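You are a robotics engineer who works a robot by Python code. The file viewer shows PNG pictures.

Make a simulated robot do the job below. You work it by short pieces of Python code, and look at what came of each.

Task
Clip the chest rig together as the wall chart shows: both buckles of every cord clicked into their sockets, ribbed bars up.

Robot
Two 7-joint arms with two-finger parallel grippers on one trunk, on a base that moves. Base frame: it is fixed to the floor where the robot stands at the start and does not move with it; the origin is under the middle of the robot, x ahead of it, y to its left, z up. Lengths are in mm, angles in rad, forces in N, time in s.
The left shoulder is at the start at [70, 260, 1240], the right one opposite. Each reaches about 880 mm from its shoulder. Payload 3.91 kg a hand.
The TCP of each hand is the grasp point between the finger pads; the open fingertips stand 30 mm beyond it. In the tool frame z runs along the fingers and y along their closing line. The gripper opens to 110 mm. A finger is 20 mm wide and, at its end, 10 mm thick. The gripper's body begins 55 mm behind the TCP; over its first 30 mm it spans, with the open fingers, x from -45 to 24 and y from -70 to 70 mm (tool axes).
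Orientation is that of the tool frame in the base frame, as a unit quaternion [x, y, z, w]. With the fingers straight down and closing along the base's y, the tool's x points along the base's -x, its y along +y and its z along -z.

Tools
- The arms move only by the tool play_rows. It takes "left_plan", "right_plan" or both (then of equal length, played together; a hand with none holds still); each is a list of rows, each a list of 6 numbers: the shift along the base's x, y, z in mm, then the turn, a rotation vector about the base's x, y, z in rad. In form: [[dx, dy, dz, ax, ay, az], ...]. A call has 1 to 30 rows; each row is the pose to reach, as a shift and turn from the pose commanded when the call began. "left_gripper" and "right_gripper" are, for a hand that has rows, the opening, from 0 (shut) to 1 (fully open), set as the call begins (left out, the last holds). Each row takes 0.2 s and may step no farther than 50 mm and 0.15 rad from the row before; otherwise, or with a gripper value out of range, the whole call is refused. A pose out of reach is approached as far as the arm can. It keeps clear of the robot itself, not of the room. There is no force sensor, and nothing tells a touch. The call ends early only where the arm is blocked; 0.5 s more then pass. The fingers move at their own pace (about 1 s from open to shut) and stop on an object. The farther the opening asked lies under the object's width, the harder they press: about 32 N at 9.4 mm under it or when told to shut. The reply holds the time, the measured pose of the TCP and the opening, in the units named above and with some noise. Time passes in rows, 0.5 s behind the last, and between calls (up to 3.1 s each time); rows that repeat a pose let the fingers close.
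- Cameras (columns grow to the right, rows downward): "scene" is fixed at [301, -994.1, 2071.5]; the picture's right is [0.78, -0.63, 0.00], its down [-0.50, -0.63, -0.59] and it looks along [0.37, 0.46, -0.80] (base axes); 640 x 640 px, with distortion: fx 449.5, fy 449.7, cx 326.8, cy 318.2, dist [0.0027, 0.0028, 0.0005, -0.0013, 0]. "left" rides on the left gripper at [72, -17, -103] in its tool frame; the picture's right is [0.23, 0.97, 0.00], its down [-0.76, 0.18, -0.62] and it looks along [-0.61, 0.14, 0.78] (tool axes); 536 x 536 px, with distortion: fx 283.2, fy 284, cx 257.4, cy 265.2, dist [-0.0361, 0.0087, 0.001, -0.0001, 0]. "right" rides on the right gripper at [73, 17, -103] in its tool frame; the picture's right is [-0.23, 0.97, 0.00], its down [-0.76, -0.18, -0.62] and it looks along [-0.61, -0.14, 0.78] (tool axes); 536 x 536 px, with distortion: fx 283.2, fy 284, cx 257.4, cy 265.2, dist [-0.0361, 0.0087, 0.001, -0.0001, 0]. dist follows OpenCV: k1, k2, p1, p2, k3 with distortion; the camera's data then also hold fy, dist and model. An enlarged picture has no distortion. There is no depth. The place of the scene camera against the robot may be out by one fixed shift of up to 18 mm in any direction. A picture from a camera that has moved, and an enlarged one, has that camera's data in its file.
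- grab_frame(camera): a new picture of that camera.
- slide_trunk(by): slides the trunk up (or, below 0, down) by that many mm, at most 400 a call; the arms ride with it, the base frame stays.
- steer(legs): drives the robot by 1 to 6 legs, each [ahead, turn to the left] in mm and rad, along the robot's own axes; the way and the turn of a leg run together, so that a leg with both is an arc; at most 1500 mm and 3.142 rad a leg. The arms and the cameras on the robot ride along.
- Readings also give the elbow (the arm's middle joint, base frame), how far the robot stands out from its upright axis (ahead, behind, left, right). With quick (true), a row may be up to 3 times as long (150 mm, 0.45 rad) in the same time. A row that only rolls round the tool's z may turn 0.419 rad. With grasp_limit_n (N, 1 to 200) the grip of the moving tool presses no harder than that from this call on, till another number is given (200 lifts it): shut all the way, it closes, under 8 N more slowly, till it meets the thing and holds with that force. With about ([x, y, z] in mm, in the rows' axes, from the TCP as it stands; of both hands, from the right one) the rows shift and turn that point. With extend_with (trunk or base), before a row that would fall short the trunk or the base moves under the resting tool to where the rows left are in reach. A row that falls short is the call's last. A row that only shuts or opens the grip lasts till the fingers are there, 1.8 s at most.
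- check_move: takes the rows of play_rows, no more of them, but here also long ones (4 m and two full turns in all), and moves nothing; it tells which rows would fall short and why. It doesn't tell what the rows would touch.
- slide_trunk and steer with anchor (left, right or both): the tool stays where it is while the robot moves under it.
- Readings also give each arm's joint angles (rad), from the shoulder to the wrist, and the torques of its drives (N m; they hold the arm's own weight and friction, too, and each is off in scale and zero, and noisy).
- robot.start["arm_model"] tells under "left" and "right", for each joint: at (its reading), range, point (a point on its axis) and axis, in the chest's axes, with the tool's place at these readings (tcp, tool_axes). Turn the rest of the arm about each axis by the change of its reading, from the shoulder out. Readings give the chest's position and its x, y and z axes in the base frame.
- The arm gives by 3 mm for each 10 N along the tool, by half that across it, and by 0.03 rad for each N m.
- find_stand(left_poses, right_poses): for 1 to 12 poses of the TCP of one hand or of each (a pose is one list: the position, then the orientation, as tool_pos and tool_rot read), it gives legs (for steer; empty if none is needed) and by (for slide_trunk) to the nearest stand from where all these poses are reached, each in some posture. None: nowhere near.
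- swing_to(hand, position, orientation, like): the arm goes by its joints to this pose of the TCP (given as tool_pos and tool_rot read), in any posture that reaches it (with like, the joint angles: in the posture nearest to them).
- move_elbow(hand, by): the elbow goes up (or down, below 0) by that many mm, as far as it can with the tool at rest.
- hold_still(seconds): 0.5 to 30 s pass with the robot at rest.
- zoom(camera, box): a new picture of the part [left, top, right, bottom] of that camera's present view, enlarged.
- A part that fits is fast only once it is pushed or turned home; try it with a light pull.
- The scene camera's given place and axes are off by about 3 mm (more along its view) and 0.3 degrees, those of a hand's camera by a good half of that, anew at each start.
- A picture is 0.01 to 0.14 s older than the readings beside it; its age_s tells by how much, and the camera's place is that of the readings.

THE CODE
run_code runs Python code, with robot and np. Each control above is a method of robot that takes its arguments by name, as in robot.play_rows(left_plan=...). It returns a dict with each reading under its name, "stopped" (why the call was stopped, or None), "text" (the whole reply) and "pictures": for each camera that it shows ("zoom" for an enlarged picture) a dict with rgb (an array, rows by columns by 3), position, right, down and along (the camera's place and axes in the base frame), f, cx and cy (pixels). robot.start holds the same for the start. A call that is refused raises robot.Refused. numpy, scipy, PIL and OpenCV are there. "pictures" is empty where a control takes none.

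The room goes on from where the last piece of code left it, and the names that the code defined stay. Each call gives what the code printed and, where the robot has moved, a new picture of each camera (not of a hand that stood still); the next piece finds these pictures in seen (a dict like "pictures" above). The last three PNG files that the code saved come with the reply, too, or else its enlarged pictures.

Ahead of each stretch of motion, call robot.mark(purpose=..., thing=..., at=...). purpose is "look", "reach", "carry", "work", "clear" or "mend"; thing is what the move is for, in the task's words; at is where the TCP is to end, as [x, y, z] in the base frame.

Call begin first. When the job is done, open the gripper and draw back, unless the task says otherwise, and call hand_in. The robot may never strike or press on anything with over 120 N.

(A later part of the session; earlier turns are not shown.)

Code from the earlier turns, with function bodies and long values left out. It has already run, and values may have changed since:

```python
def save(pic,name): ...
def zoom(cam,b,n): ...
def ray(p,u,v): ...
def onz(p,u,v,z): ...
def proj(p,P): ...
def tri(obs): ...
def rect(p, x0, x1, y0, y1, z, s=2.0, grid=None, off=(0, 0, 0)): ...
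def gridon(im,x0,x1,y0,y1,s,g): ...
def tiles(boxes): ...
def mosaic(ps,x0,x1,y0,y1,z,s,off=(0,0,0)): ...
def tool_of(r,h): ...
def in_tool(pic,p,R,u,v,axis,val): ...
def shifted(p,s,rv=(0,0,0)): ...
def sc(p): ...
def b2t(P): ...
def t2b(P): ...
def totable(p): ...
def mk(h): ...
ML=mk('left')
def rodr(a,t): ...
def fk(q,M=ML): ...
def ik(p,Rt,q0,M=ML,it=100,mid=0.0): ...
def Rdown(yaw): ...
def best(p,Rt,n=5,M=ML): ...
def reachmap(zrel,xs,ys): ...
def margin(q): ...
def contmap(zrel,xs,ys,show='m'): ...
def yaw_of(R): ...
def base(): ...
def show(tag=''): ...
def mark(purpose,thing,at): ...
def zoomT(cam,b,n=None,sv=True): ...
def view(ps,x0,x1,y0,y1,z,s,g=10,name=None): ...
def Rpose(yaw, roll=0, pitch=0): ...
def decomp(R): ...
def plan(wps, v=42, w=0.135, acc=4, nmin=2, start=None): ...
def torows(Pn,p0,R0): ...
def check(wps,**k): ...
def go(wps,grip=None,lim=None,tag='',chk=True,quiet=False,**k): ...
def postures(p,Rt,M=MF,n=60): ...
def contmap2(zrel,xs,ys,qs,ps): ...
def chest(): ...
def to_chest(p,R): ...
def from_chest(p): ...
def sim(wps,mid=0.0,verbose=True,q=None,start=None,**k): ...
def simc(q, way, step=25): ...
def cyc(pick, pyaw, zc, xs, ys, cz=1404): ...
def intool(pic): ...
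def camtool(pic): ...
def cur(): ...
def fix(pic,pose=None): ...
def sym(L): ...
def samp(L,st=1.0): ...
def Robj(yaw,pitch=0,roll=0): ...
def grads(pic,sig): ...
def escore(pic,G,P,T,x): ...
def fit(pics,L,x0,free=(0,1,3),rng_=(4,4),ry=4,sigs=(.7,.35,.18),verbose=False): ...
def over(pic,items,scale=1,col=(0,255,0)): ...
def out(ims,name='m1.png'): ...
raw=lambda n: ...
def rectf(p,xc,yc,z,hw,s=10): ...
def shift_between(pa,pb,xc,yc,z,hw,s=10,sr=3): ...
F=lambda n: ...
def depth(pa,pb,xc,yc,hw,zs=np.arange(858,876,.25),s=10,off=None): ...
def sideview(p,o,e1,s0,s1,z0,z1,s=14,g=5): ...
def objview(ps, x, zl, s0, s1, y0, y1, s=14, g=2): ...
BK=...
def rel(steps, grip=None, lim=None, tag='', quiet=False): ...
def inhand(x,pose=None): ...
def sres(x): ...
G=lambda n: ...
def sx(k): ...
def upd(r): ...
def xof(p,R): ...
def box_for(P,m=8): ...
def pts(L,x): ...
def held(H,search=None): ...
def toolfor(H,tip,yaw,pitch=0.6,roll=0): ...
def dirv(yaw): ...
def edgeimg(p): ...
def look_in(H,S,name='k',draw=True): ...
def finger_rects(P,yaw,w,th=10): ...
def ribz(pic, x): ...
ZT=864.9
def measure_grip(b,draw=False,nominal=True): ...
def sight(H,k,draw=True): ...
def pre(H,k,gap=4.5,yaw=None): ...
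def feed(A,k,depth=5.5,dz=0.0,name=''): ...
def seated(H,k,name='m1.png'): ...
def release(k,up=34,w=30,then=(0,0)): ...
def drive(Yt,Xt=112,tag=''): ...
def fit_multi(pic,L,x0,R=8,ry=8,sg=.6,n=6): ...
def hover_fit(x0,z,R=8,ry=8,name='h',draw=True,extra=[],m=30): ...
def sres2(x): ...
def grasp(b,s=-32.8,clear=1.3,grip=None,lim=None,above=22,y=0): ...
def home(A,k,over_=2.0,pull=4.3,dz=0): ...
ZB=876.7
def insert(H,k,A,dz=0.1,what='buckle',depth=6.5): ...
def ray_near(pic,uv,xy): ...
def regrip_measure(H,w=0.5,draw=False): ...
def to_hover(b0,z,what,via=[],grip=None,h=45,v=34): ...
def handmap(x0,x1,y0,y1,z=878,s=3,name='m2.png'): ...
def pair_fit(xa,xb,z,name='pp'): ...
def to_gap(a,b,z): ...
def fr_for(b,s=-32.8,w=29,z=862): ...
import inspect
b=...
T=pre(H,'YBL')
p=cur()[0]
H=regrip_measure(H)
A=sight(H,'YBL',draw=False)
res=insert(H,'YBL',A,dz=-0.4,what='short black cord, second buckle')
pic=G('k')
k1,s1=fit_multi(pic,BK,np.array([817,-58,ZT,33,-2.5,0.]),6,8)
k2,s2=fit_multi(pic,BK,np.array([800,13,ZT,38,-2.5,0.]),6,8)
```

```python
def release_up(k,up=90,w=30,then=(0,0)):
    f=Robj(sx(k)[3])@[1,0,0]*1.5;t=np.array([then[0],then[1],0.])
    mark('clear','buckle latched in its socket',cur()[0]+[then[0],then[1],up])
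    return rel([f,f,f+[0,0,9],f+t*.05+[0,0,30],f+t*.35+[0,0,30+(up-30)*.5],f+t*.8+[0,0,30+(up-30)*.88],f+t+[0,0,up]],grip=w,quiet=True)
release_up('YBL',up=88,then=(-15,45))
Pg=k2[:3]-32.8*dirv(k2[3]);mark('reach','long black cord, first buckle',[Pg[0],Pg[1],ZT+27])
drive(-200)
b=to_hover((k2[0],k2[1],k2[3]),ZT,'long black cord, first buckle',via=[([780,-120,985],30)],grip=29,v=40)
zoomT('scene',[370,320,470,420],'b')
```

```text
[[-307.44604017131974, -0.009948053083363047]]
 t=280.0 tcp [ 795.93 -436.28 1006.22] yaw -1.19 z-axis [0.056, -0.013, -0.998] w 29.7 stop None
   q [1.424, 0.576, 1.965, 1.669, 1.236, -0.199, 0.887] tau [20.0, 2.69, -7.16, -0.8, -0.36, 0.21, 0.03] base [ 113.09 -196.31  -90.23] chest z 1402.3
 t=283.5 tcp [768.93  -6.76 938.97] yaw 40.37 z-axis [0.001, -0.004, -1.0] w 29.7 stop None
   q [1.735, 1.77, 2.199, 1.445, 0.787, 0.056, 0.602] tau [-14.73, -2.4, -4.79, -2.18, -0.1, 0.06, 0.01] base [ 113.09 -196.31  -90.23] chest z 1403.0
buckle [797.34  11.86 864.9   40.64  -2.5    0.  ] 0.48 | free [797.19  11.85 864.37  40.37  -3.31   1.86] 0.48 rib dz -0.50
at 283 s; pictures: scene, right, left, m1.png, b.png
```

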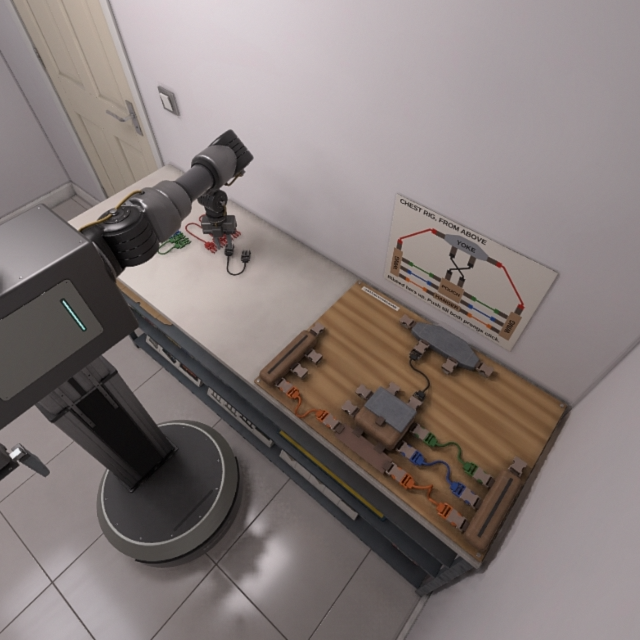

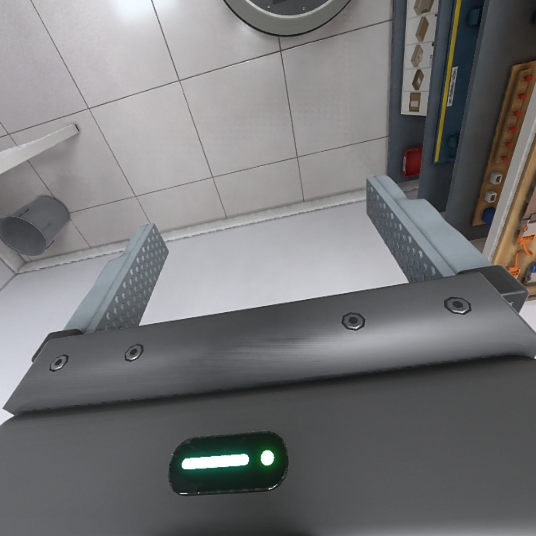

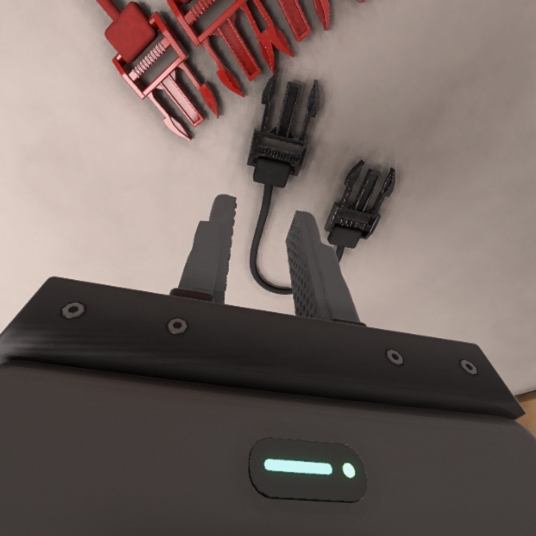

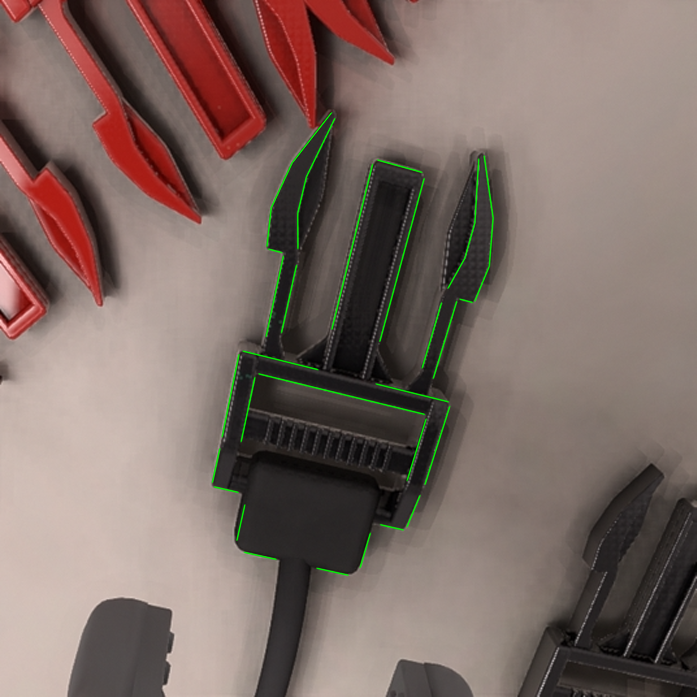

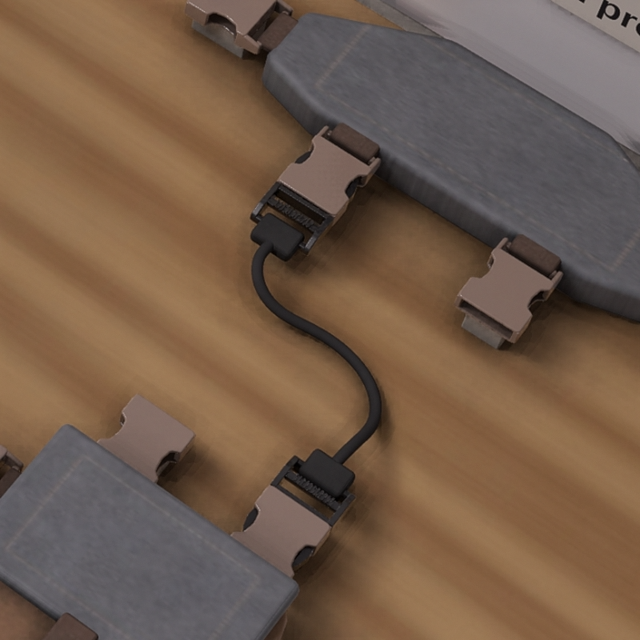

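```python
grasp(b,clear=1.3,s=-33.2)
H=measure_grip(b)
T=pre(H,'PTL',yaw=-180);print(T)
p=cur()[0]
wps=[(p+[-1,-4,12],b[3]),([772,-40,990],b[3]-4),([778,-90,1100],b[3]-25),([786,-170,1175],-30),([795,-320,1190],-110)]
q=sim(wps,verbose=3,v=30);print(check(wps,v=30))
```

```text
gripped t=285.6 tcp [772.96 -10.92 890.89] yaw 40.88 z-axis [-0.004, 0.003, -1.0] w 21.2 stop None
   q [1.918, 1.841, 2.169, 1.335, 0.634, 0.103, 0.602] tau [-14.77, -5.26, -3.78, -2.59, -0.12, 0.16, 0.0] base [ 113.09 -196.31  -90.23] chest z 1400.6
grip [33.55 -0.67 26.57] pose [797.78  11.61 864.28  42.2   -1.04   0.73] free fit [867.19  41.95   0.33   1.46] 0.50
(array([ 779.36, -794.64,  919.5 ]), np.float64(-181.1545418968385), np.float64(-0.4214017701658248), np.float64(1.781120527637246))
1 [772. -13. 897.  41.] [1.9  1.83 2.17 1.36 0.66 0.08 0.6 ] 0
4 [772. -31. 960.  39.] [1.73 1.66 2.11 1.54 0.88 0.01 0.61] 0
7 [ 774.  -61. 1044.   29.] [ 1.55  1.46  1.93  1.71  1.24 -0.05  0.49] 0
10 [ 779. -103. 1118.    9.] [1.77 1.31 1.5  1.84 1.44 0.02 0.14] 0
13 [ 784. -143. 1161.  -14.] [ 1.98  1.18  1.28  1.92  1.44  0.11 -0.23] 0
16 [ 787. -184. 1178.  -37.] [ 1.98  1.07  1.28  1.96  1.44  0.15 -0.57] 0
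19 [ 790. -226. 1184.  -61.] [ 1.94  0.96  1.32  1.97  1.44  0.17 -0.89] 0
22 [ 793. -269. 1188.  -84.] [ 1.91  0.86  1.37  1.97  1.44  0.18 -1.18] 0
25 [ 795. -309. 1190. -105.] [ 1.88  0.78  1.41  1.95  1.44  0.18 -1.44] 0
27 [ 795. -320. 1190. -110.] [ 1.87  0.75  1.42  1.95  1.44  0.18 -1.5 ] 0
(27, 'every row is in reach')
at 286 s; pictures: scene, left, 533_zoom.png
```

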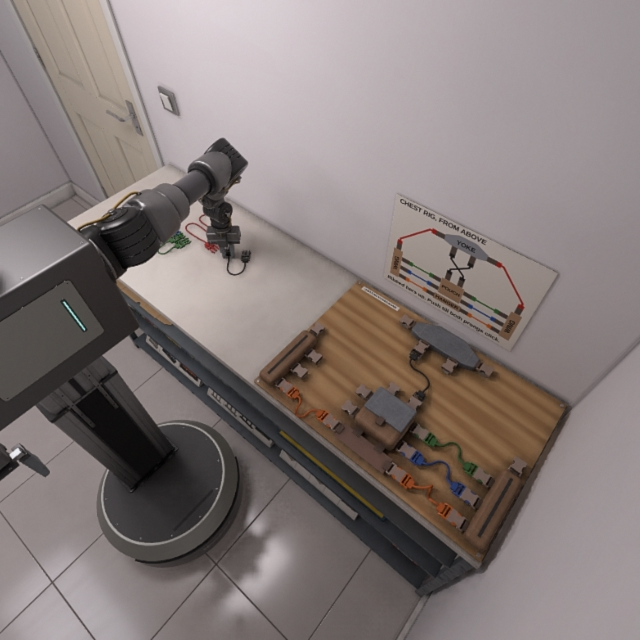

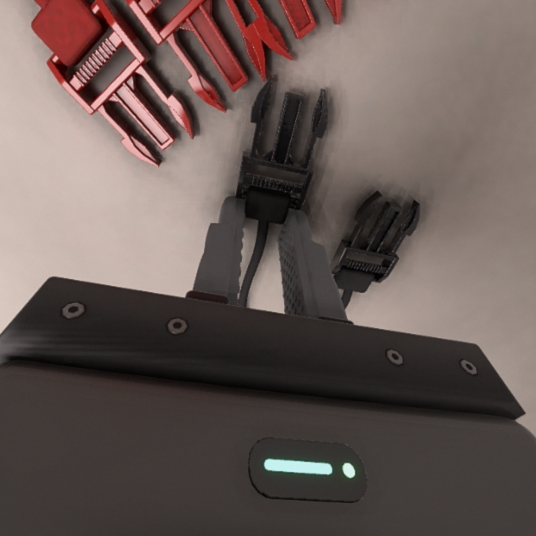

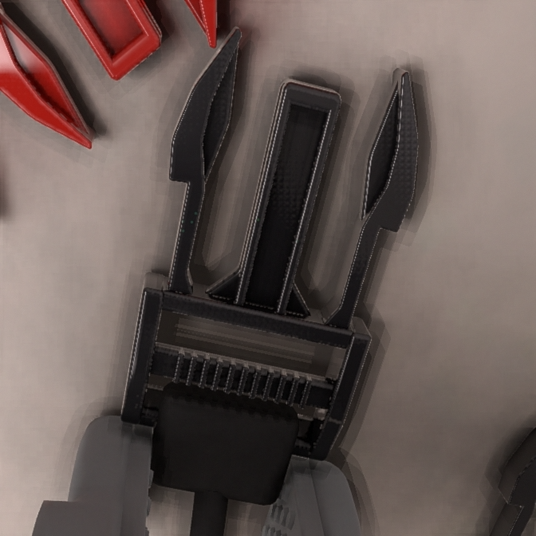

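```python
mark('carry','long black cord, first buckle to the left top socket of the pouch',T[0])
go(wps,v=30)
zoomT('scene',[245,210,345,310],'hang')
```

```text
t=291.3 tcp [ 795.15 -320.36 1189.5 ] yaw -110.12 z-axis [-0.001, -0.005, -1.0] w 21.2 stop None
   q [2.087, 0.735, 1.475, 1.962, 1.187, 0.246, -1.541] tau [11.78, -7.05, -6.67, -2.7, -0.03, 0.05, 0.0] base [ 113.09 -196.31  -90.23] chest z 1400.9
at 293 s; pictures: scene, left, hang.png
```

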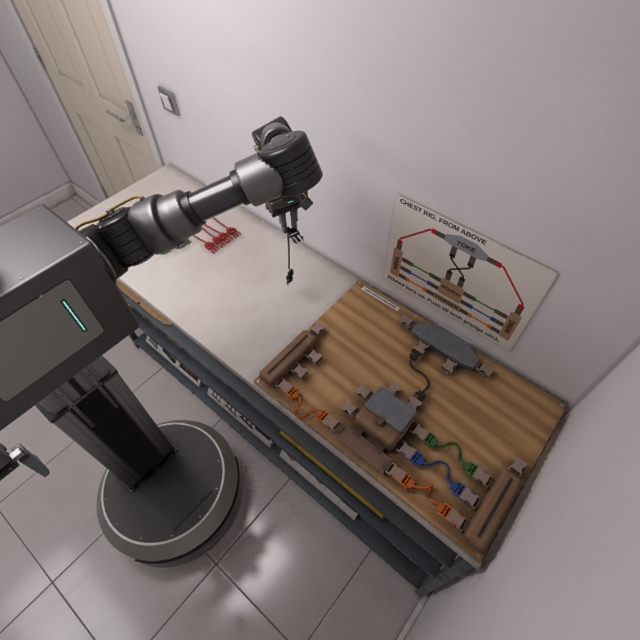

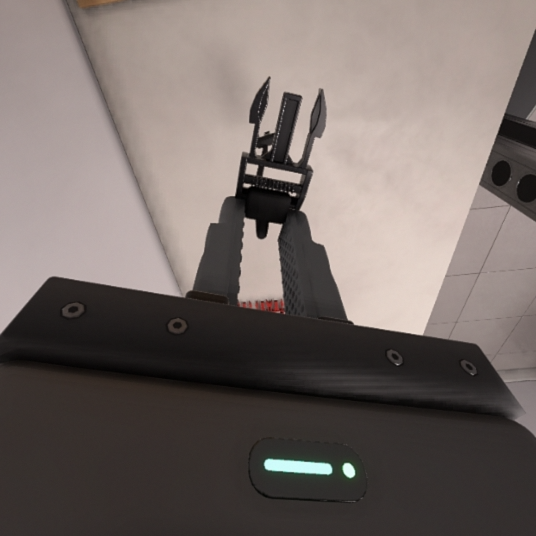

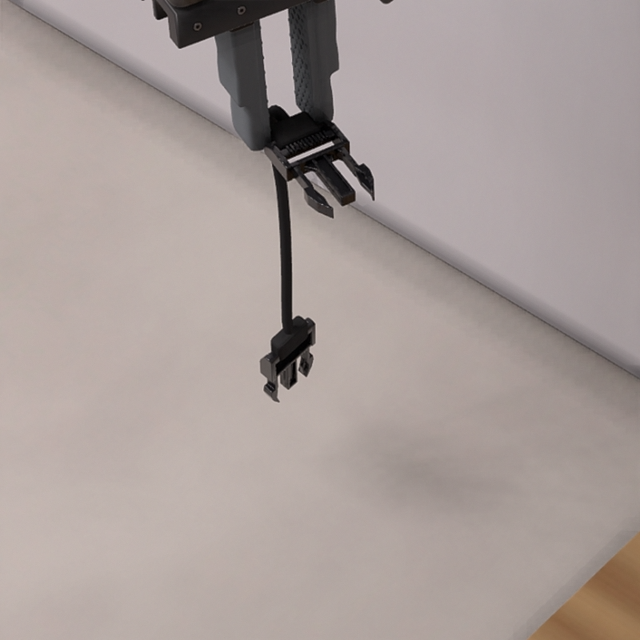

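```python
zoomT('scene',[272,255,308,291],'hg',False);zoomT('left',[235,110,305,180],'hl',False)
out([G('hg')['rgb']],'m1.png');out([F('hl')['rgb']],'m2.png')
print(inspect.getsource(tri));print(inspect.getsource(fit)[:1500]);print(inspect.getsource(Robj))
```

```text
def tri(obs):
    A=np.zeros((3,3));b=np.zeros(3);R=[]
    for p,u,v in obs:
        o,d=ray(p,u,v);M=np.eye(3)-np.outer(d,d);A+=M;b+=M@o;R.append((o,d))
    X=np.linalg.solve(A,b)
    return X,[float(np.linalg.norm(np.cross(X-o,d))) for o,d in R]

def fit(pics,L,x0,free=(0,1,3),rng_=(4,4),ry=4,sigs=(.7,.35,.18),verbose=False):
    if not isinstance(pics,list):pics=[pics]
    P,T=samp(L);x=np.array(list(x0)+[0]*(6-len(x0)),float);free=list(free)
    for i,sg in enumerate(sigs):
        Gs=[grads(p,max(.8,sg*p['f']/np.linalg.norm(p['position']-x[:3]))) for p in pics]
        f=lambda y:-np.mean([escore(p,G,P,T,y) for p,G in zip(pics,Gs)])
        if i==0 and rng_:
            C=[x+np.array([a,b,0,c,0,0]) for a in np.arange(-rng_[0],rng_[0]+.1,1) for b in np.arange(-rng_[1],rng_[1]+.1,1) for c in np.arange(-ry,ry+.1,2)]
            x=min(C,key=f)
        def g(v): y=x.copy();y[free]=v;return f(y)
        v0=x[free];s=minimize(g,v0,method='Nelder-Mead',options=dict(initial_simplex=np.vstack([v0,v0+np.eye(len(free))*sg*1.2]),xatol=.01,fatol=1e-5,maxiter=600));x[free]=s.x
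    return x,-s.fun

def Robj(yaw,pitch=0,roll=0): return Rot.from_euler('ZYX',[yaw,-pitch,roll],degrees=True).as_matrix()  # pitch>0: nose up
at 297 s; pictures: m1.png, m2.png
```

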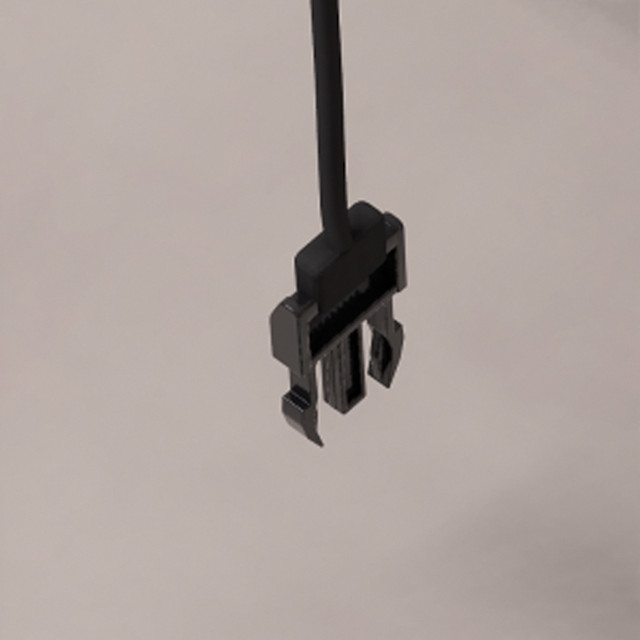

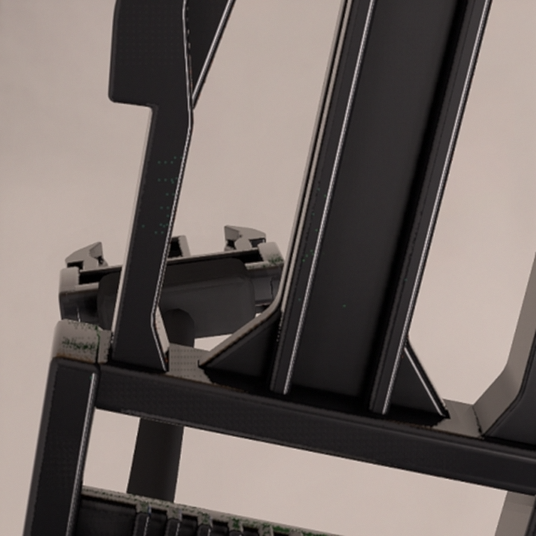

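```python
X,e=tri([(G('hg'),348,408),(F('hl'),176,238)]);print(X,e,cur()[0]-X)
a_=onz(F('hl'),62,268,X[2]+30);b_=onz(F('hl'),280,245,X[2]+30);d=a_-b_;print(a_,b_,np.linalg.norm(d),np.degrees(np.arctan2(d[1],d[0])))
a_=onz(G('hg'),322,445,X[2]);b_=onz(G('hg'),388,385,X[2]);d=b_-a_;print(a_,b_,np.linalg.norm(d),np.degrees(np.arctan2(d[1],d[0])))
pic=G('b');out([gridon(mosaic([pic],680,900,-940,-730,885,3),680,900,-940,-730,3,20)],'m2.png')
```

```text
[ 800.69 -302.78  926.46] [2.359824503164541, 2.3598245031647056] [ -5.53 -17.58 263.03]
[ 816.11 -306.24  956.46] [ 783.2  -305.54  956.46] 32.91607733711502 -1.223113264694006
[ 790.36 -307.84  926.46] [ 812.07 -307.17  926.46] 21.71731953079416 1.7683571481372982
at 297 s; pictures: m2.png
```

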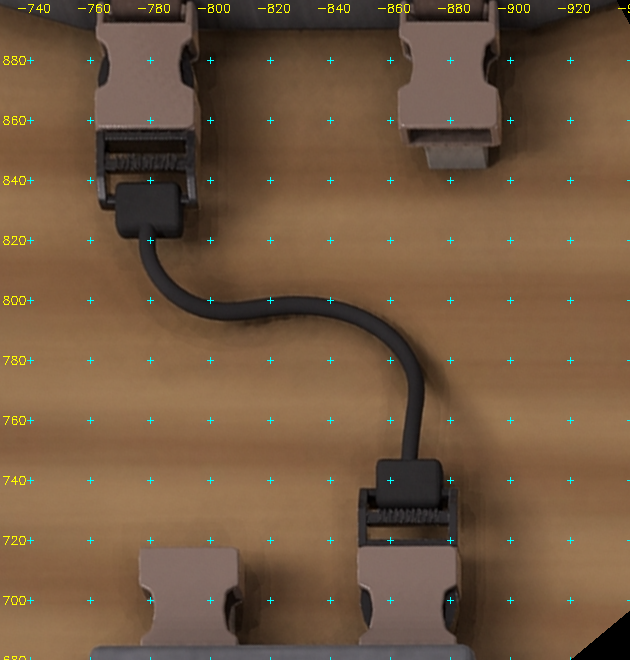

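```python
drive(-462)
p=cur()[0]
wps=[([790,-612,1142],-110),([788,-692,1052],-114),([785,-765,965],-150),(T[0]+[2,2,7],T[1]+2,T[2],T[3]),T]
go(wps,v=27)
H=regrip_measure(H)
A=sight(H,'PTL')
```

```text
[[265.6907770509008, 0.0040519469166366935]]
 t=303.4 tcp [ 794.5  -589.09 1189.  ] yaw -110.11 z-axis [-0.007, -0.001, -1.0] w 21.2 stop None
   q [2.087, 0.735, 1.475, 1.955, 1.187, 0.255, -1.532] tau [11.57, -7.26, -6.39, -3.17, -0.2, 0.22, 0.08] base [ 113.57 -462.85  -90.52] chest z 1399.7
 t=309.0 tcp [ 778.48 -793.02  920.49] yaw 178.66 z-axis [-0.033, 0.008, -0.999] w 21.2 stop None
   q [1.34, 0.56, 2.232, 1.265, 1.031, -0.017, -1.899] tau [23.7, 4.39, -4.78, -1.31, -0.06, 0.02, 0.01] base [ 113.59 -462.75  -90.52] chest z 1401.9
grip [33.18 -1.02 27.11] was [33.55 -0.67 26.57] | free fit z,yaw,pitch,roll [893.85 180.62  -0.98   0.12] expected [895.05 179.96   0.93   0.03] rib [0.93 0.26] 0.64
tip in socket frame [-3.33 -2.26  0.08] dyaw 0.50 pitch -0.03 roll 0.07 | slip [-0.03 -0.04] -0.01 rib dz 0.76 | socket [ 710.55 -795.71  894.4   181.61] z by scale 893.55 scores 0.59 0.31
at 309 s; pictures: scene, right, left, m1.png
```

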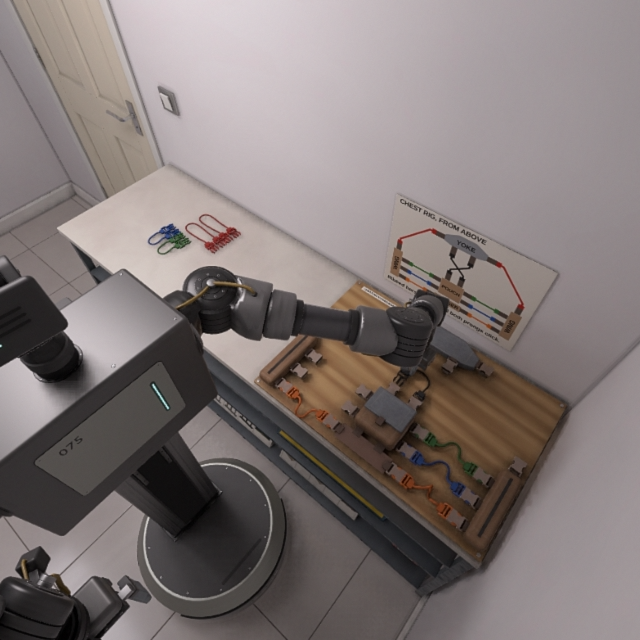

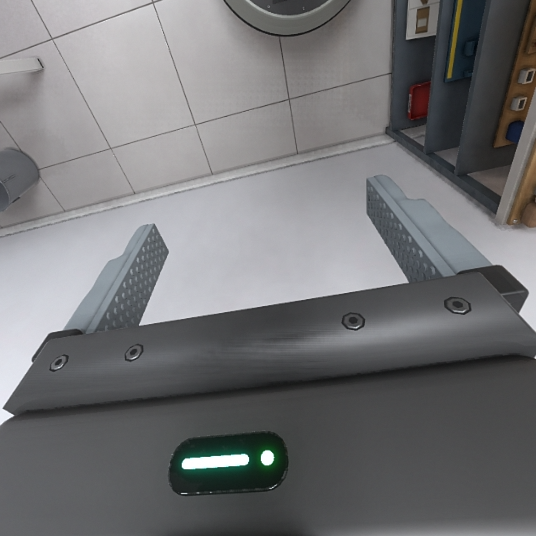

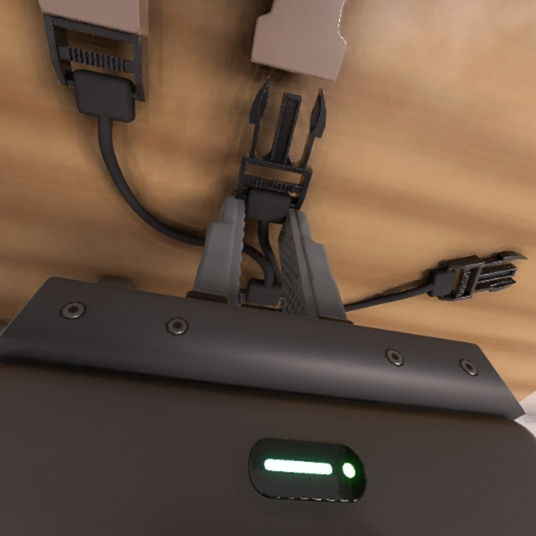

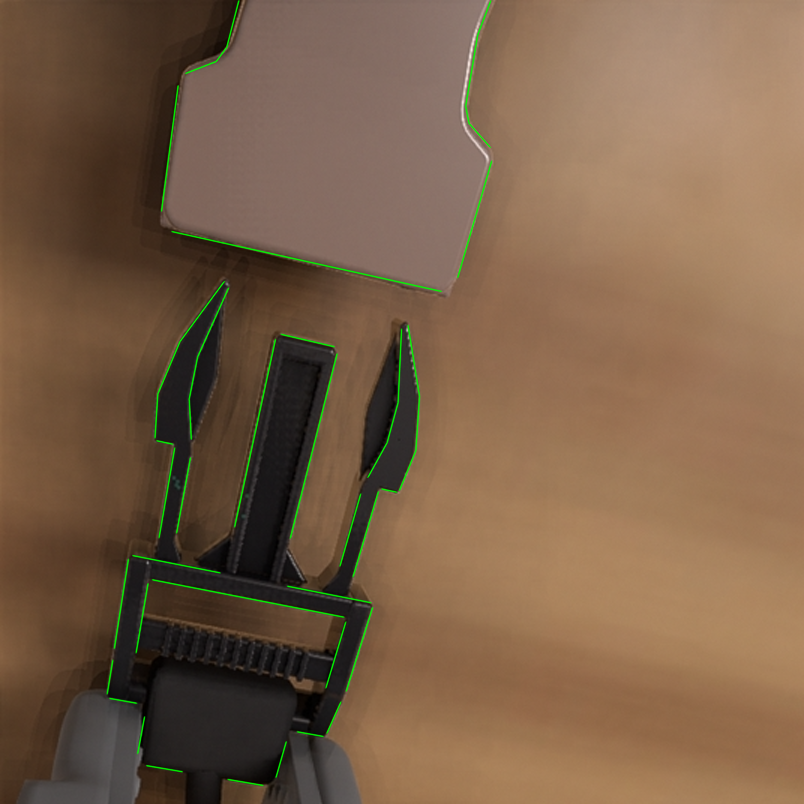

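```python
res=insert(H,'PTL',A,dz=-0.4,what='long black cord, first buckle');print(res is True)
handmap(700,900,-830,-560)
```

```text
t=310.1 tcp [ 769.99 -796.33  919.84] yaw 178.24 z-axis [-0.031, 0.007, -0.999] w 21.2 stop None
   q [1.346, 0.534, 2.227, 1.297, 1.031, -0.033, -1.908] tau [23.11, 3.26, -5.12, -1.51, -0.01, 0.16, 0.06] base [ 113.59 -462.75  -90.52] chest z 1401.8
tip in socket frame [ 5.35 -0.26 -0.69] dyaw 0.00 pitch -0.14 roll 0.15 | slip [ 0.06 -0.01] -0.09 rib dz 0.56 | socket [ 710.86 -796.51  894.4   180.32] z by scale 893.90 scores 0.53 0.41
 t=312.1 tcp [ 744.71 -796.62  919.18] yaw 178.48 z-axis [-0.036, 0.009, -0.999] w 21.2 stop None
   q [1.356, 0.473, 2.218, 1.393, 1.031, -0.079, -1.925] tau [25.0, 5.1, -7.6, -1.92, -1.51, -0.17, -0.1] base [ 113.59 -462.75  -90.52] chest z 1401.8
seated: tip in socket frame [30.35  0.05 -1.05] slip [0.13 0.15] socket [ 710.54 -796.58  894.4   180.11] z by scale 894.19
True
at 312 s; pictures: scene, left, m1.png, m2.png
```

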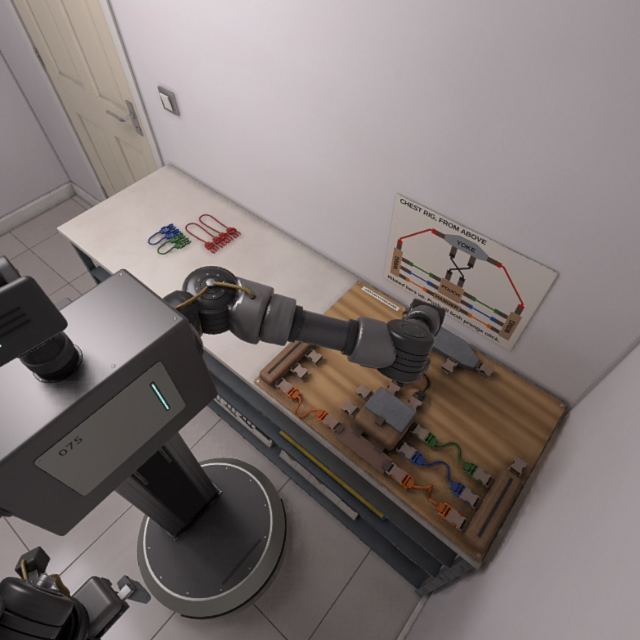

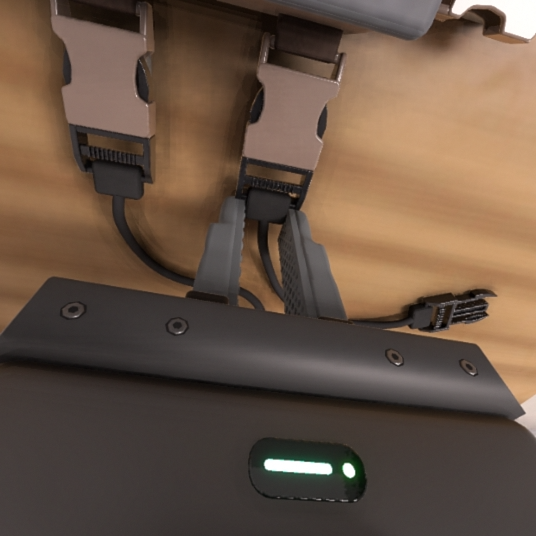

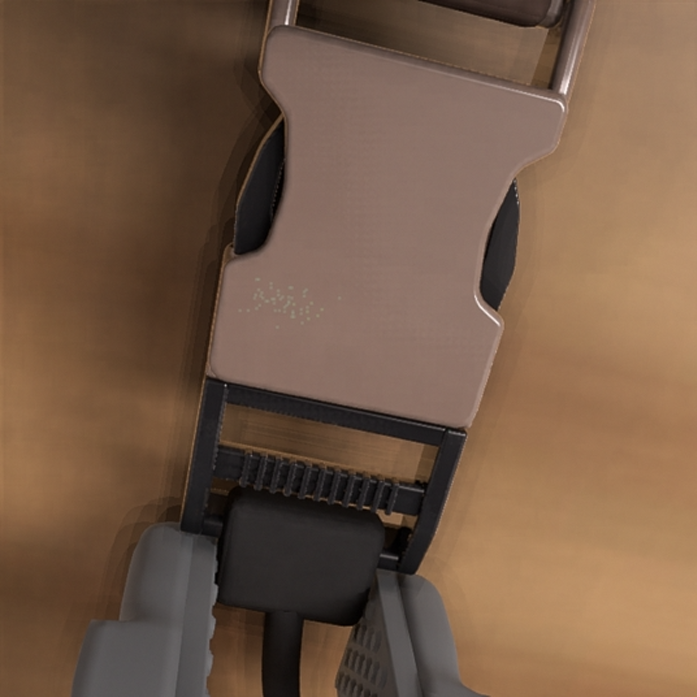

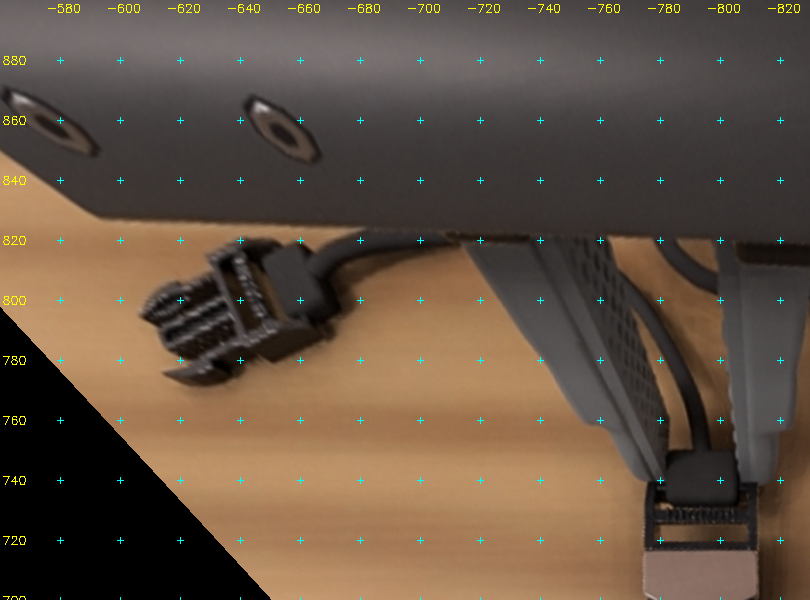

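```python
zoomT('left',[395,260,505,355],'bb',False);pic=F('bb')
x0=np.array([795,-640,ZB,112,-2.5,0.]);x,s=fit_multi(pic,BK,x0,6,10);print(x,s);out([over(pic,[(BK,x)],1.3)])
bB=x
Pg=x[:3]-32.8*dirv(x[3]);print(Pg)
p=cur()[0]
wps=[(p+[0,0,34],-181),([765,-775,972],-130),([Pg[0]-4,Pg[1]-25,964],55),([Pg[0],Pg[1],ZB+72],x[3]),([Pg[0],Pg[1],ZB+27],x[3])]
q=sim(wps,verbose=6,v=34);print(check(wps,v=34));print(ML['rng'])
```

```text
[ 797.21 -638.08  876.7   113.12   -2.5     0.  ] 0.5544775364745989
[ 810.09 -668.24  876.7 ]
1 [ 745. -797.  927. -181.] [ 1.37  0.47  2.2   1.42  1.04 -0.08 -1.94] 0
7 [ 759. -783.  971. -147.] [ 1.53  0.51  2.19  1.55  0.97 -0.03 -1.5 ] 0
13 [ 773. -763.  972. -102.] [ 1.62  0.63  2.29  1.57  0.82  0.04 -0.82] 0
19 [ 786. -742.  971.  -56.] [ 1.72  0.75  2.39  1.58  0.65  0.1  -0.16] 0
25 [ 796. -722.  969.  -10.] [1.82 0.88 2.47 1.59 0.47 0.14 0.5 ] 0
31 [ 804. -701.  966.   36.] [1.95 1.01 2.53 1.6  0.29 0.17 1.16] 0
37 [ 808. -682.  962.   82.] [2.01 1.09 2.54 1.61 0.21 0.16 1.87] 0
43 [ 810. -668.  911.  113.] [1.49 0.92 2.54 1.45 0.67 0.04 2.7 ] 0
44 [ 810. -668.  904.  113.] [1.43 0.9  2.54 1.43 0.71 0.02 2.74] 0
(44, 'every row is in reach')
[[-1.15  2.97]
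 [-0.4   2.57]
 [-2.57  2.57]
 [ 0.03  2.51]
 [-1.47  1.47]
 [-2.01  2.01]
 [-3.    3.  ]]
at 312 s; pictures: scene, m1.png
```

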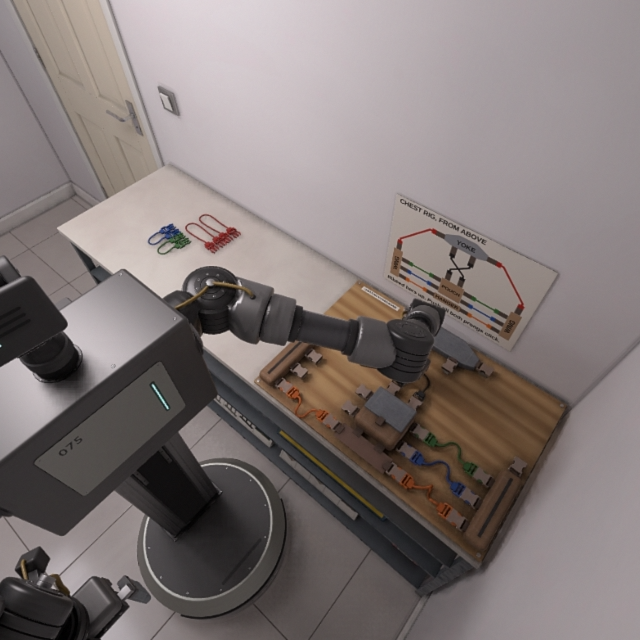

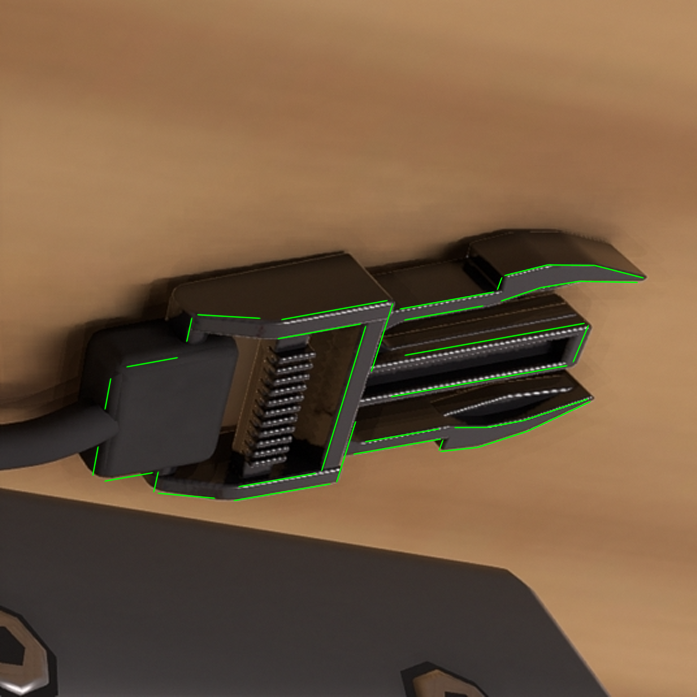

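```python
release('PTL',up=34,w=30,then=(3,3))
b=to_hover((bB[0],bB[1],bB[3]),ZB,'long black cord, second buckle',via=[([765,-775,972],-130),([Pg[0]-4,Pg[1]-25,964],55)],grip=29)
```

```text
t=322.4 tcp [ 812.21 -668.77  948.25] yaw 112.97 z-axis [-0.004, -0.004, -1.0] w 29.7 stop None
   q [1.958, 1.124, 2.567, 1.58, 0.227, 0.157, 2.395] tau [12.5, -5.71, -1.22, -3.19, -0.16, 0.29, 0.04] base [ 113.59 -462.75  -90.52] chest z 1402.5
buckle [ 797.79 -636.36  876.7   113.03   -2.5     0.  ] 0.54 | free [ 797.8  -636.42  876.38  113.     -2.66    1.84] 0.54 rib dz -0.09
at 322 s; pictures: scene, left, m1.png
```

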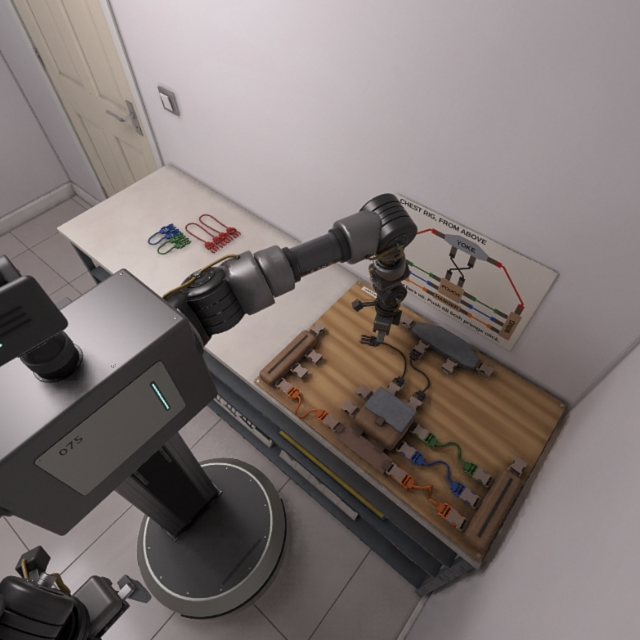

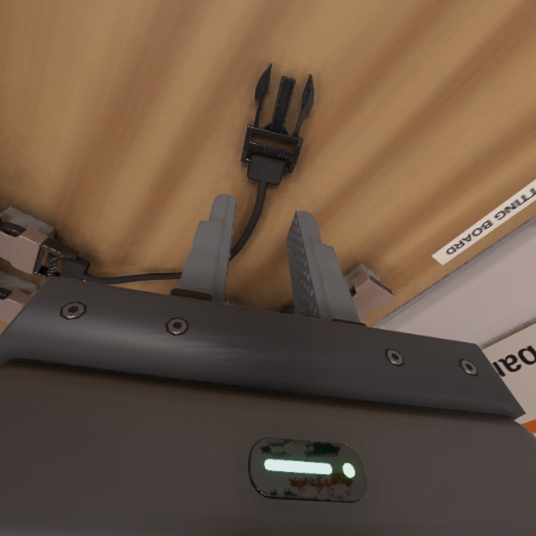

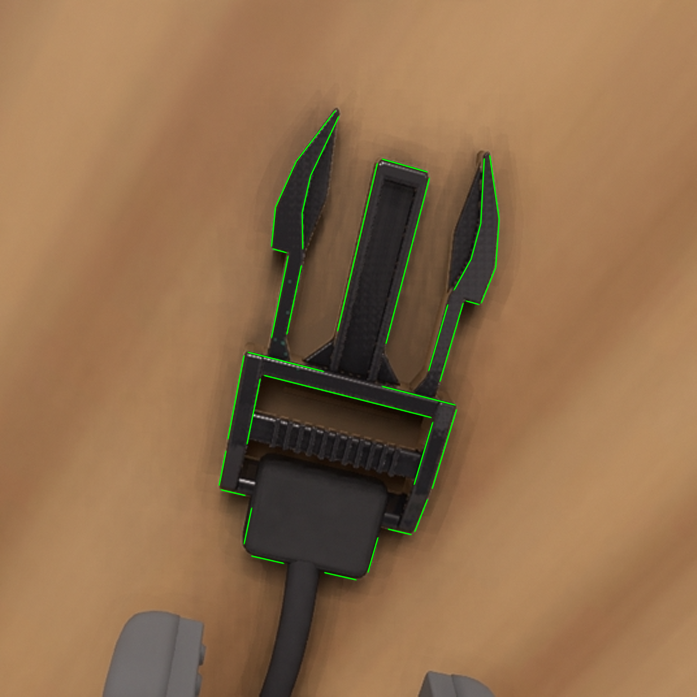

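```python
grasp(b,clear=1.3,s=-33.2)
H=measure_grip(b)
T=pre(H,'YBR');print(T)
mark('carry','long black cord, second buckle to the right lower socket of the yoke',T[0])
p=cur()[0]
go([(p+[0,-6,24],b[3]-7),([815,-735,1008],66),([810,-802,1032],26),([790,-866,985],4),(T[0]+[-3,-1,12],T[1],T[2],T[3]),T],v=27)
H=regrip_measure(H)
A=sight(H,'YBR')
```

```text
gripped t=324.6 tcp [ 809.84 -666.94  903.36] yaw 112.89 z-axis [0.003, 0.0, -1.0] w 21.0 stop None
   q [1.457, 0.923, 2.574, 1.436, 0.656, 0.037, 2.702] tau [14.57, 2.8, -4.28, -2.1, -0.13, 0.16, 0.01] base [ 113.59 -462.75  -90.52] chest z 1403.6
grip [32.63  0.29 26.24] pose [ 797.49 -636.76  877.09  111.82   -2.41    0.36] free fit [876.53 111.79  -2.42   0.72] 0.60
(array([ 779.19, -881.6 ,  918.38]), np.float64(1.241269807643754), np.float64(-0.5829569490481715), np.float64(3.156674727314841))
 t=329.3 tcp [ 779.04 -881.95  917.62] yaw 1.44 z-axis [0.055, -0.014, -0.998] w 20.9 stop None
   q [1.356, 0.492, 2.271, 1.077, 0.899, 0.08, 1.499] tau [27.85, 3.18, -5.11, -2.15, -0.3, 0.1, 0.03] base [ 113.59 -462.75  -90.52] chest z 1403.6
grip [32.59 -0.3  26.64] was [32.63  0.29 26.24] | free fit z,yaw,pitch,roll [892.3    1.27   0.22   0.19] expected [893.22   0.33   0.8   -0.31] rib [0.73 0.2 ] 0.54
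tip in socket frame [-4.96  1.22 -1.32] dyaw 1.20 pitch 0.51 roll -0.06 | slip [0.02 0.05] 0.01 rib dz 0.30 | socket [ 848.51 -881.67  894.4     0.53] z by scale 894.98 scores 0.50 0.39
at 329 s; pictures: scene, left, m1.png
```

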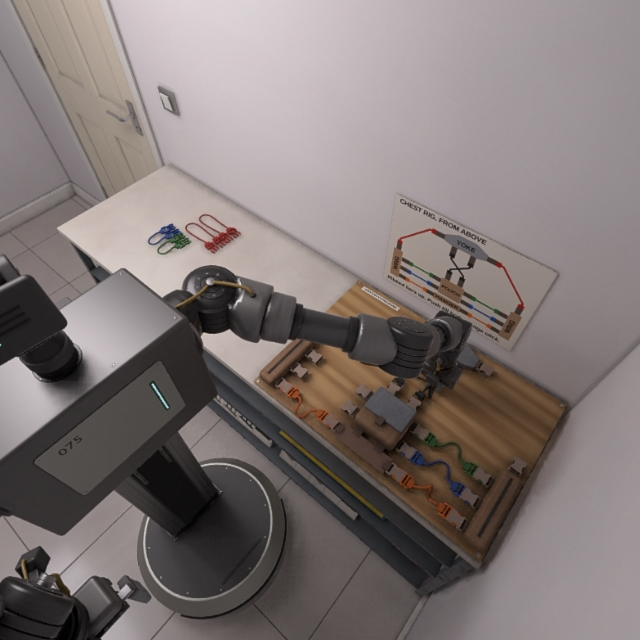

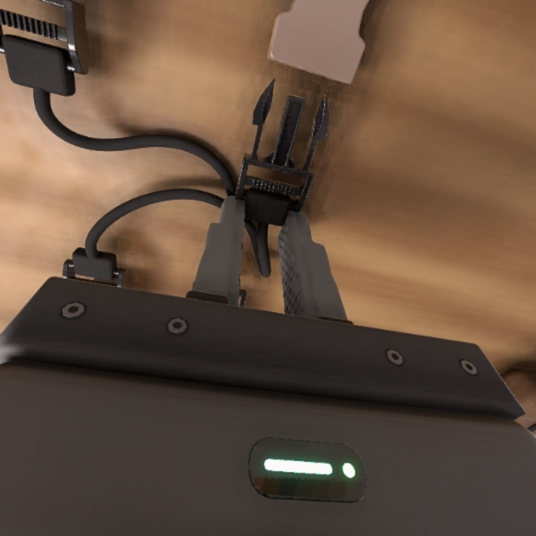

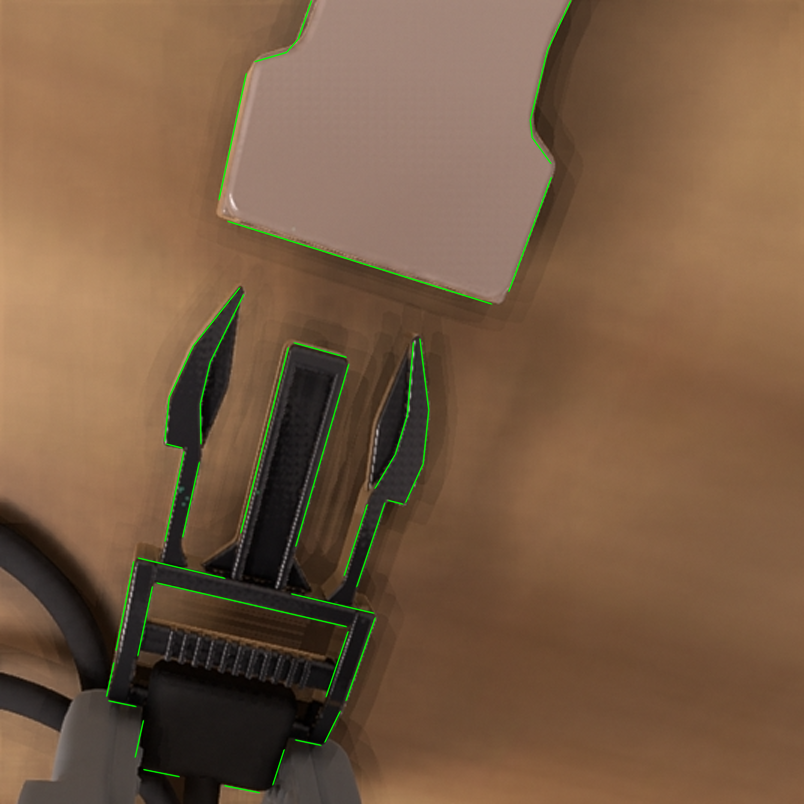

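```python
res=insert(H,'YBR',A,dz=-0.2,what='long black cord, second buckle');print(res is True)
zoomT('scene',[135,205,205,275],'k',False);pic=G('k')
out([gridon(mosaic([pic],580,800,130,330,866,4),580,800,130,330,4,20)],'m2.png')
```

```text
t=330.3 tcp [ 785.22 -882.56  920.34] yaw 0.02 z-axis [0.048, -0.009, -0.999] w 20.9 stop None
   q [1.344, 0.522, 2.276, 1.019, 0.918, 0.108, 1.494] tau [27.82, 7.01, -8.91, -2.81, -4.22, -0.24, -0.07] base [ 113.59 -462.75  -90.52] chest z 1403.5
tip in socket frame [ 0.36 -0.68  0.95] dyaw -0.00 pitch 0.11 roll 0.31 | slip [-0.07 -0.03] 0.20 rib dz 0.56 | socket [ 849.13 -881.76  894.4     0.24] z by scale 895.66 scores 0.52 0.47
NOT SURE
False
at 330 s; pictures: scene, left, m1.png, m2.png
```

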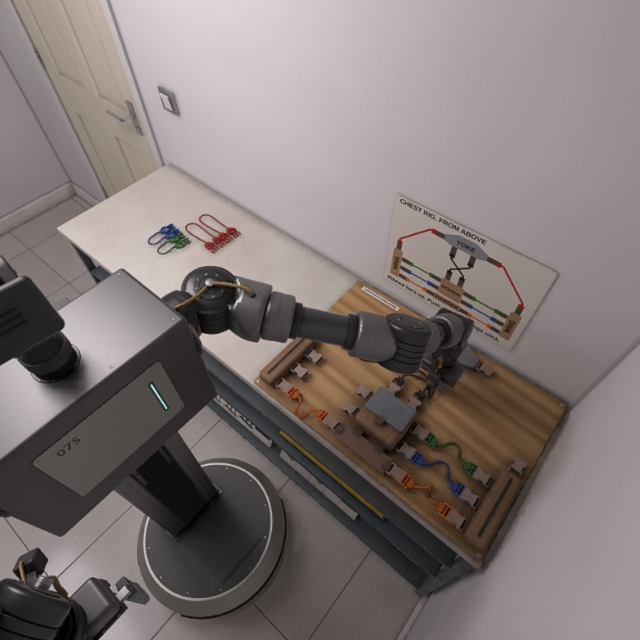

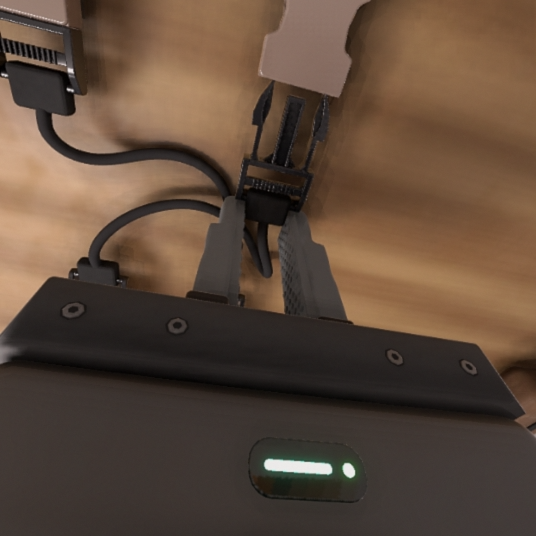

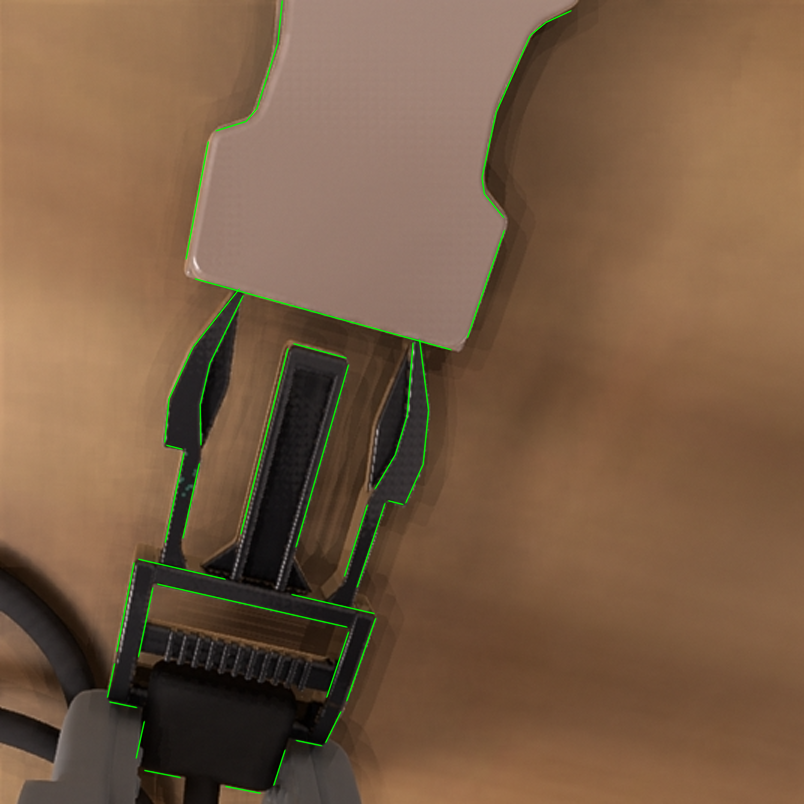

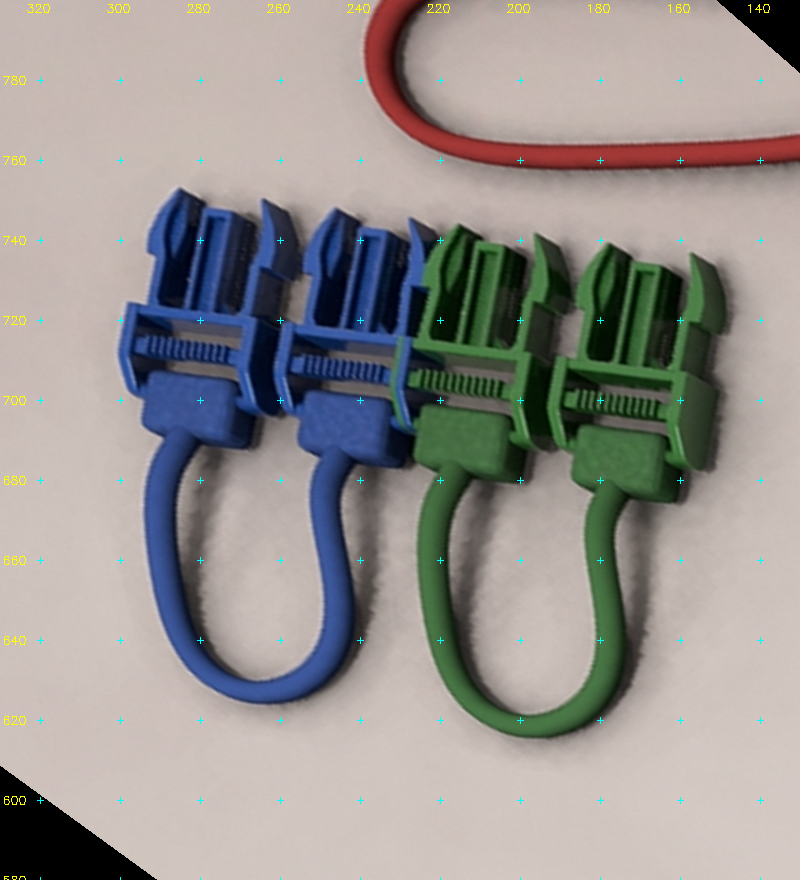

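```python
mark('mend','long black cord, second buckle: prong tips caught on the socket rim',cur()[0]+[6,0.5,-1.6])
rel([[-4,0,0],[-8.3,0.2,-0.5],[-8.3,0.5,-1.6]])
A=sight(H,'YBR')
```

```text
t=331.3 tcp [ 783.15 -880.78  917.71] yaw 0.25 z-axis [0.059, -0.009, -0.998] w 20.9 stop None
   q [1.349, 0.497, 2.265, 1.059, 0.902, 0.084, 1.487] tau [27.65, 3.47, -4.97, -2.15, -0.27, 0.11, 0.01] base [ 113.59 -462.75  -90.4 ] chest z 1404.1
tip in socket frame [-1.78  0.71 -0.98] dyaw -0.04 pitch 0.73 roll 0.29 | slip [-0.1   0.03] -0.05 rib dz 0.53 | socket [ 849.43 -881.2   894.4     0.33] z by scale 895.09 scores 0.52 0.47
at 331 s; pictures: scene, m1.png
```

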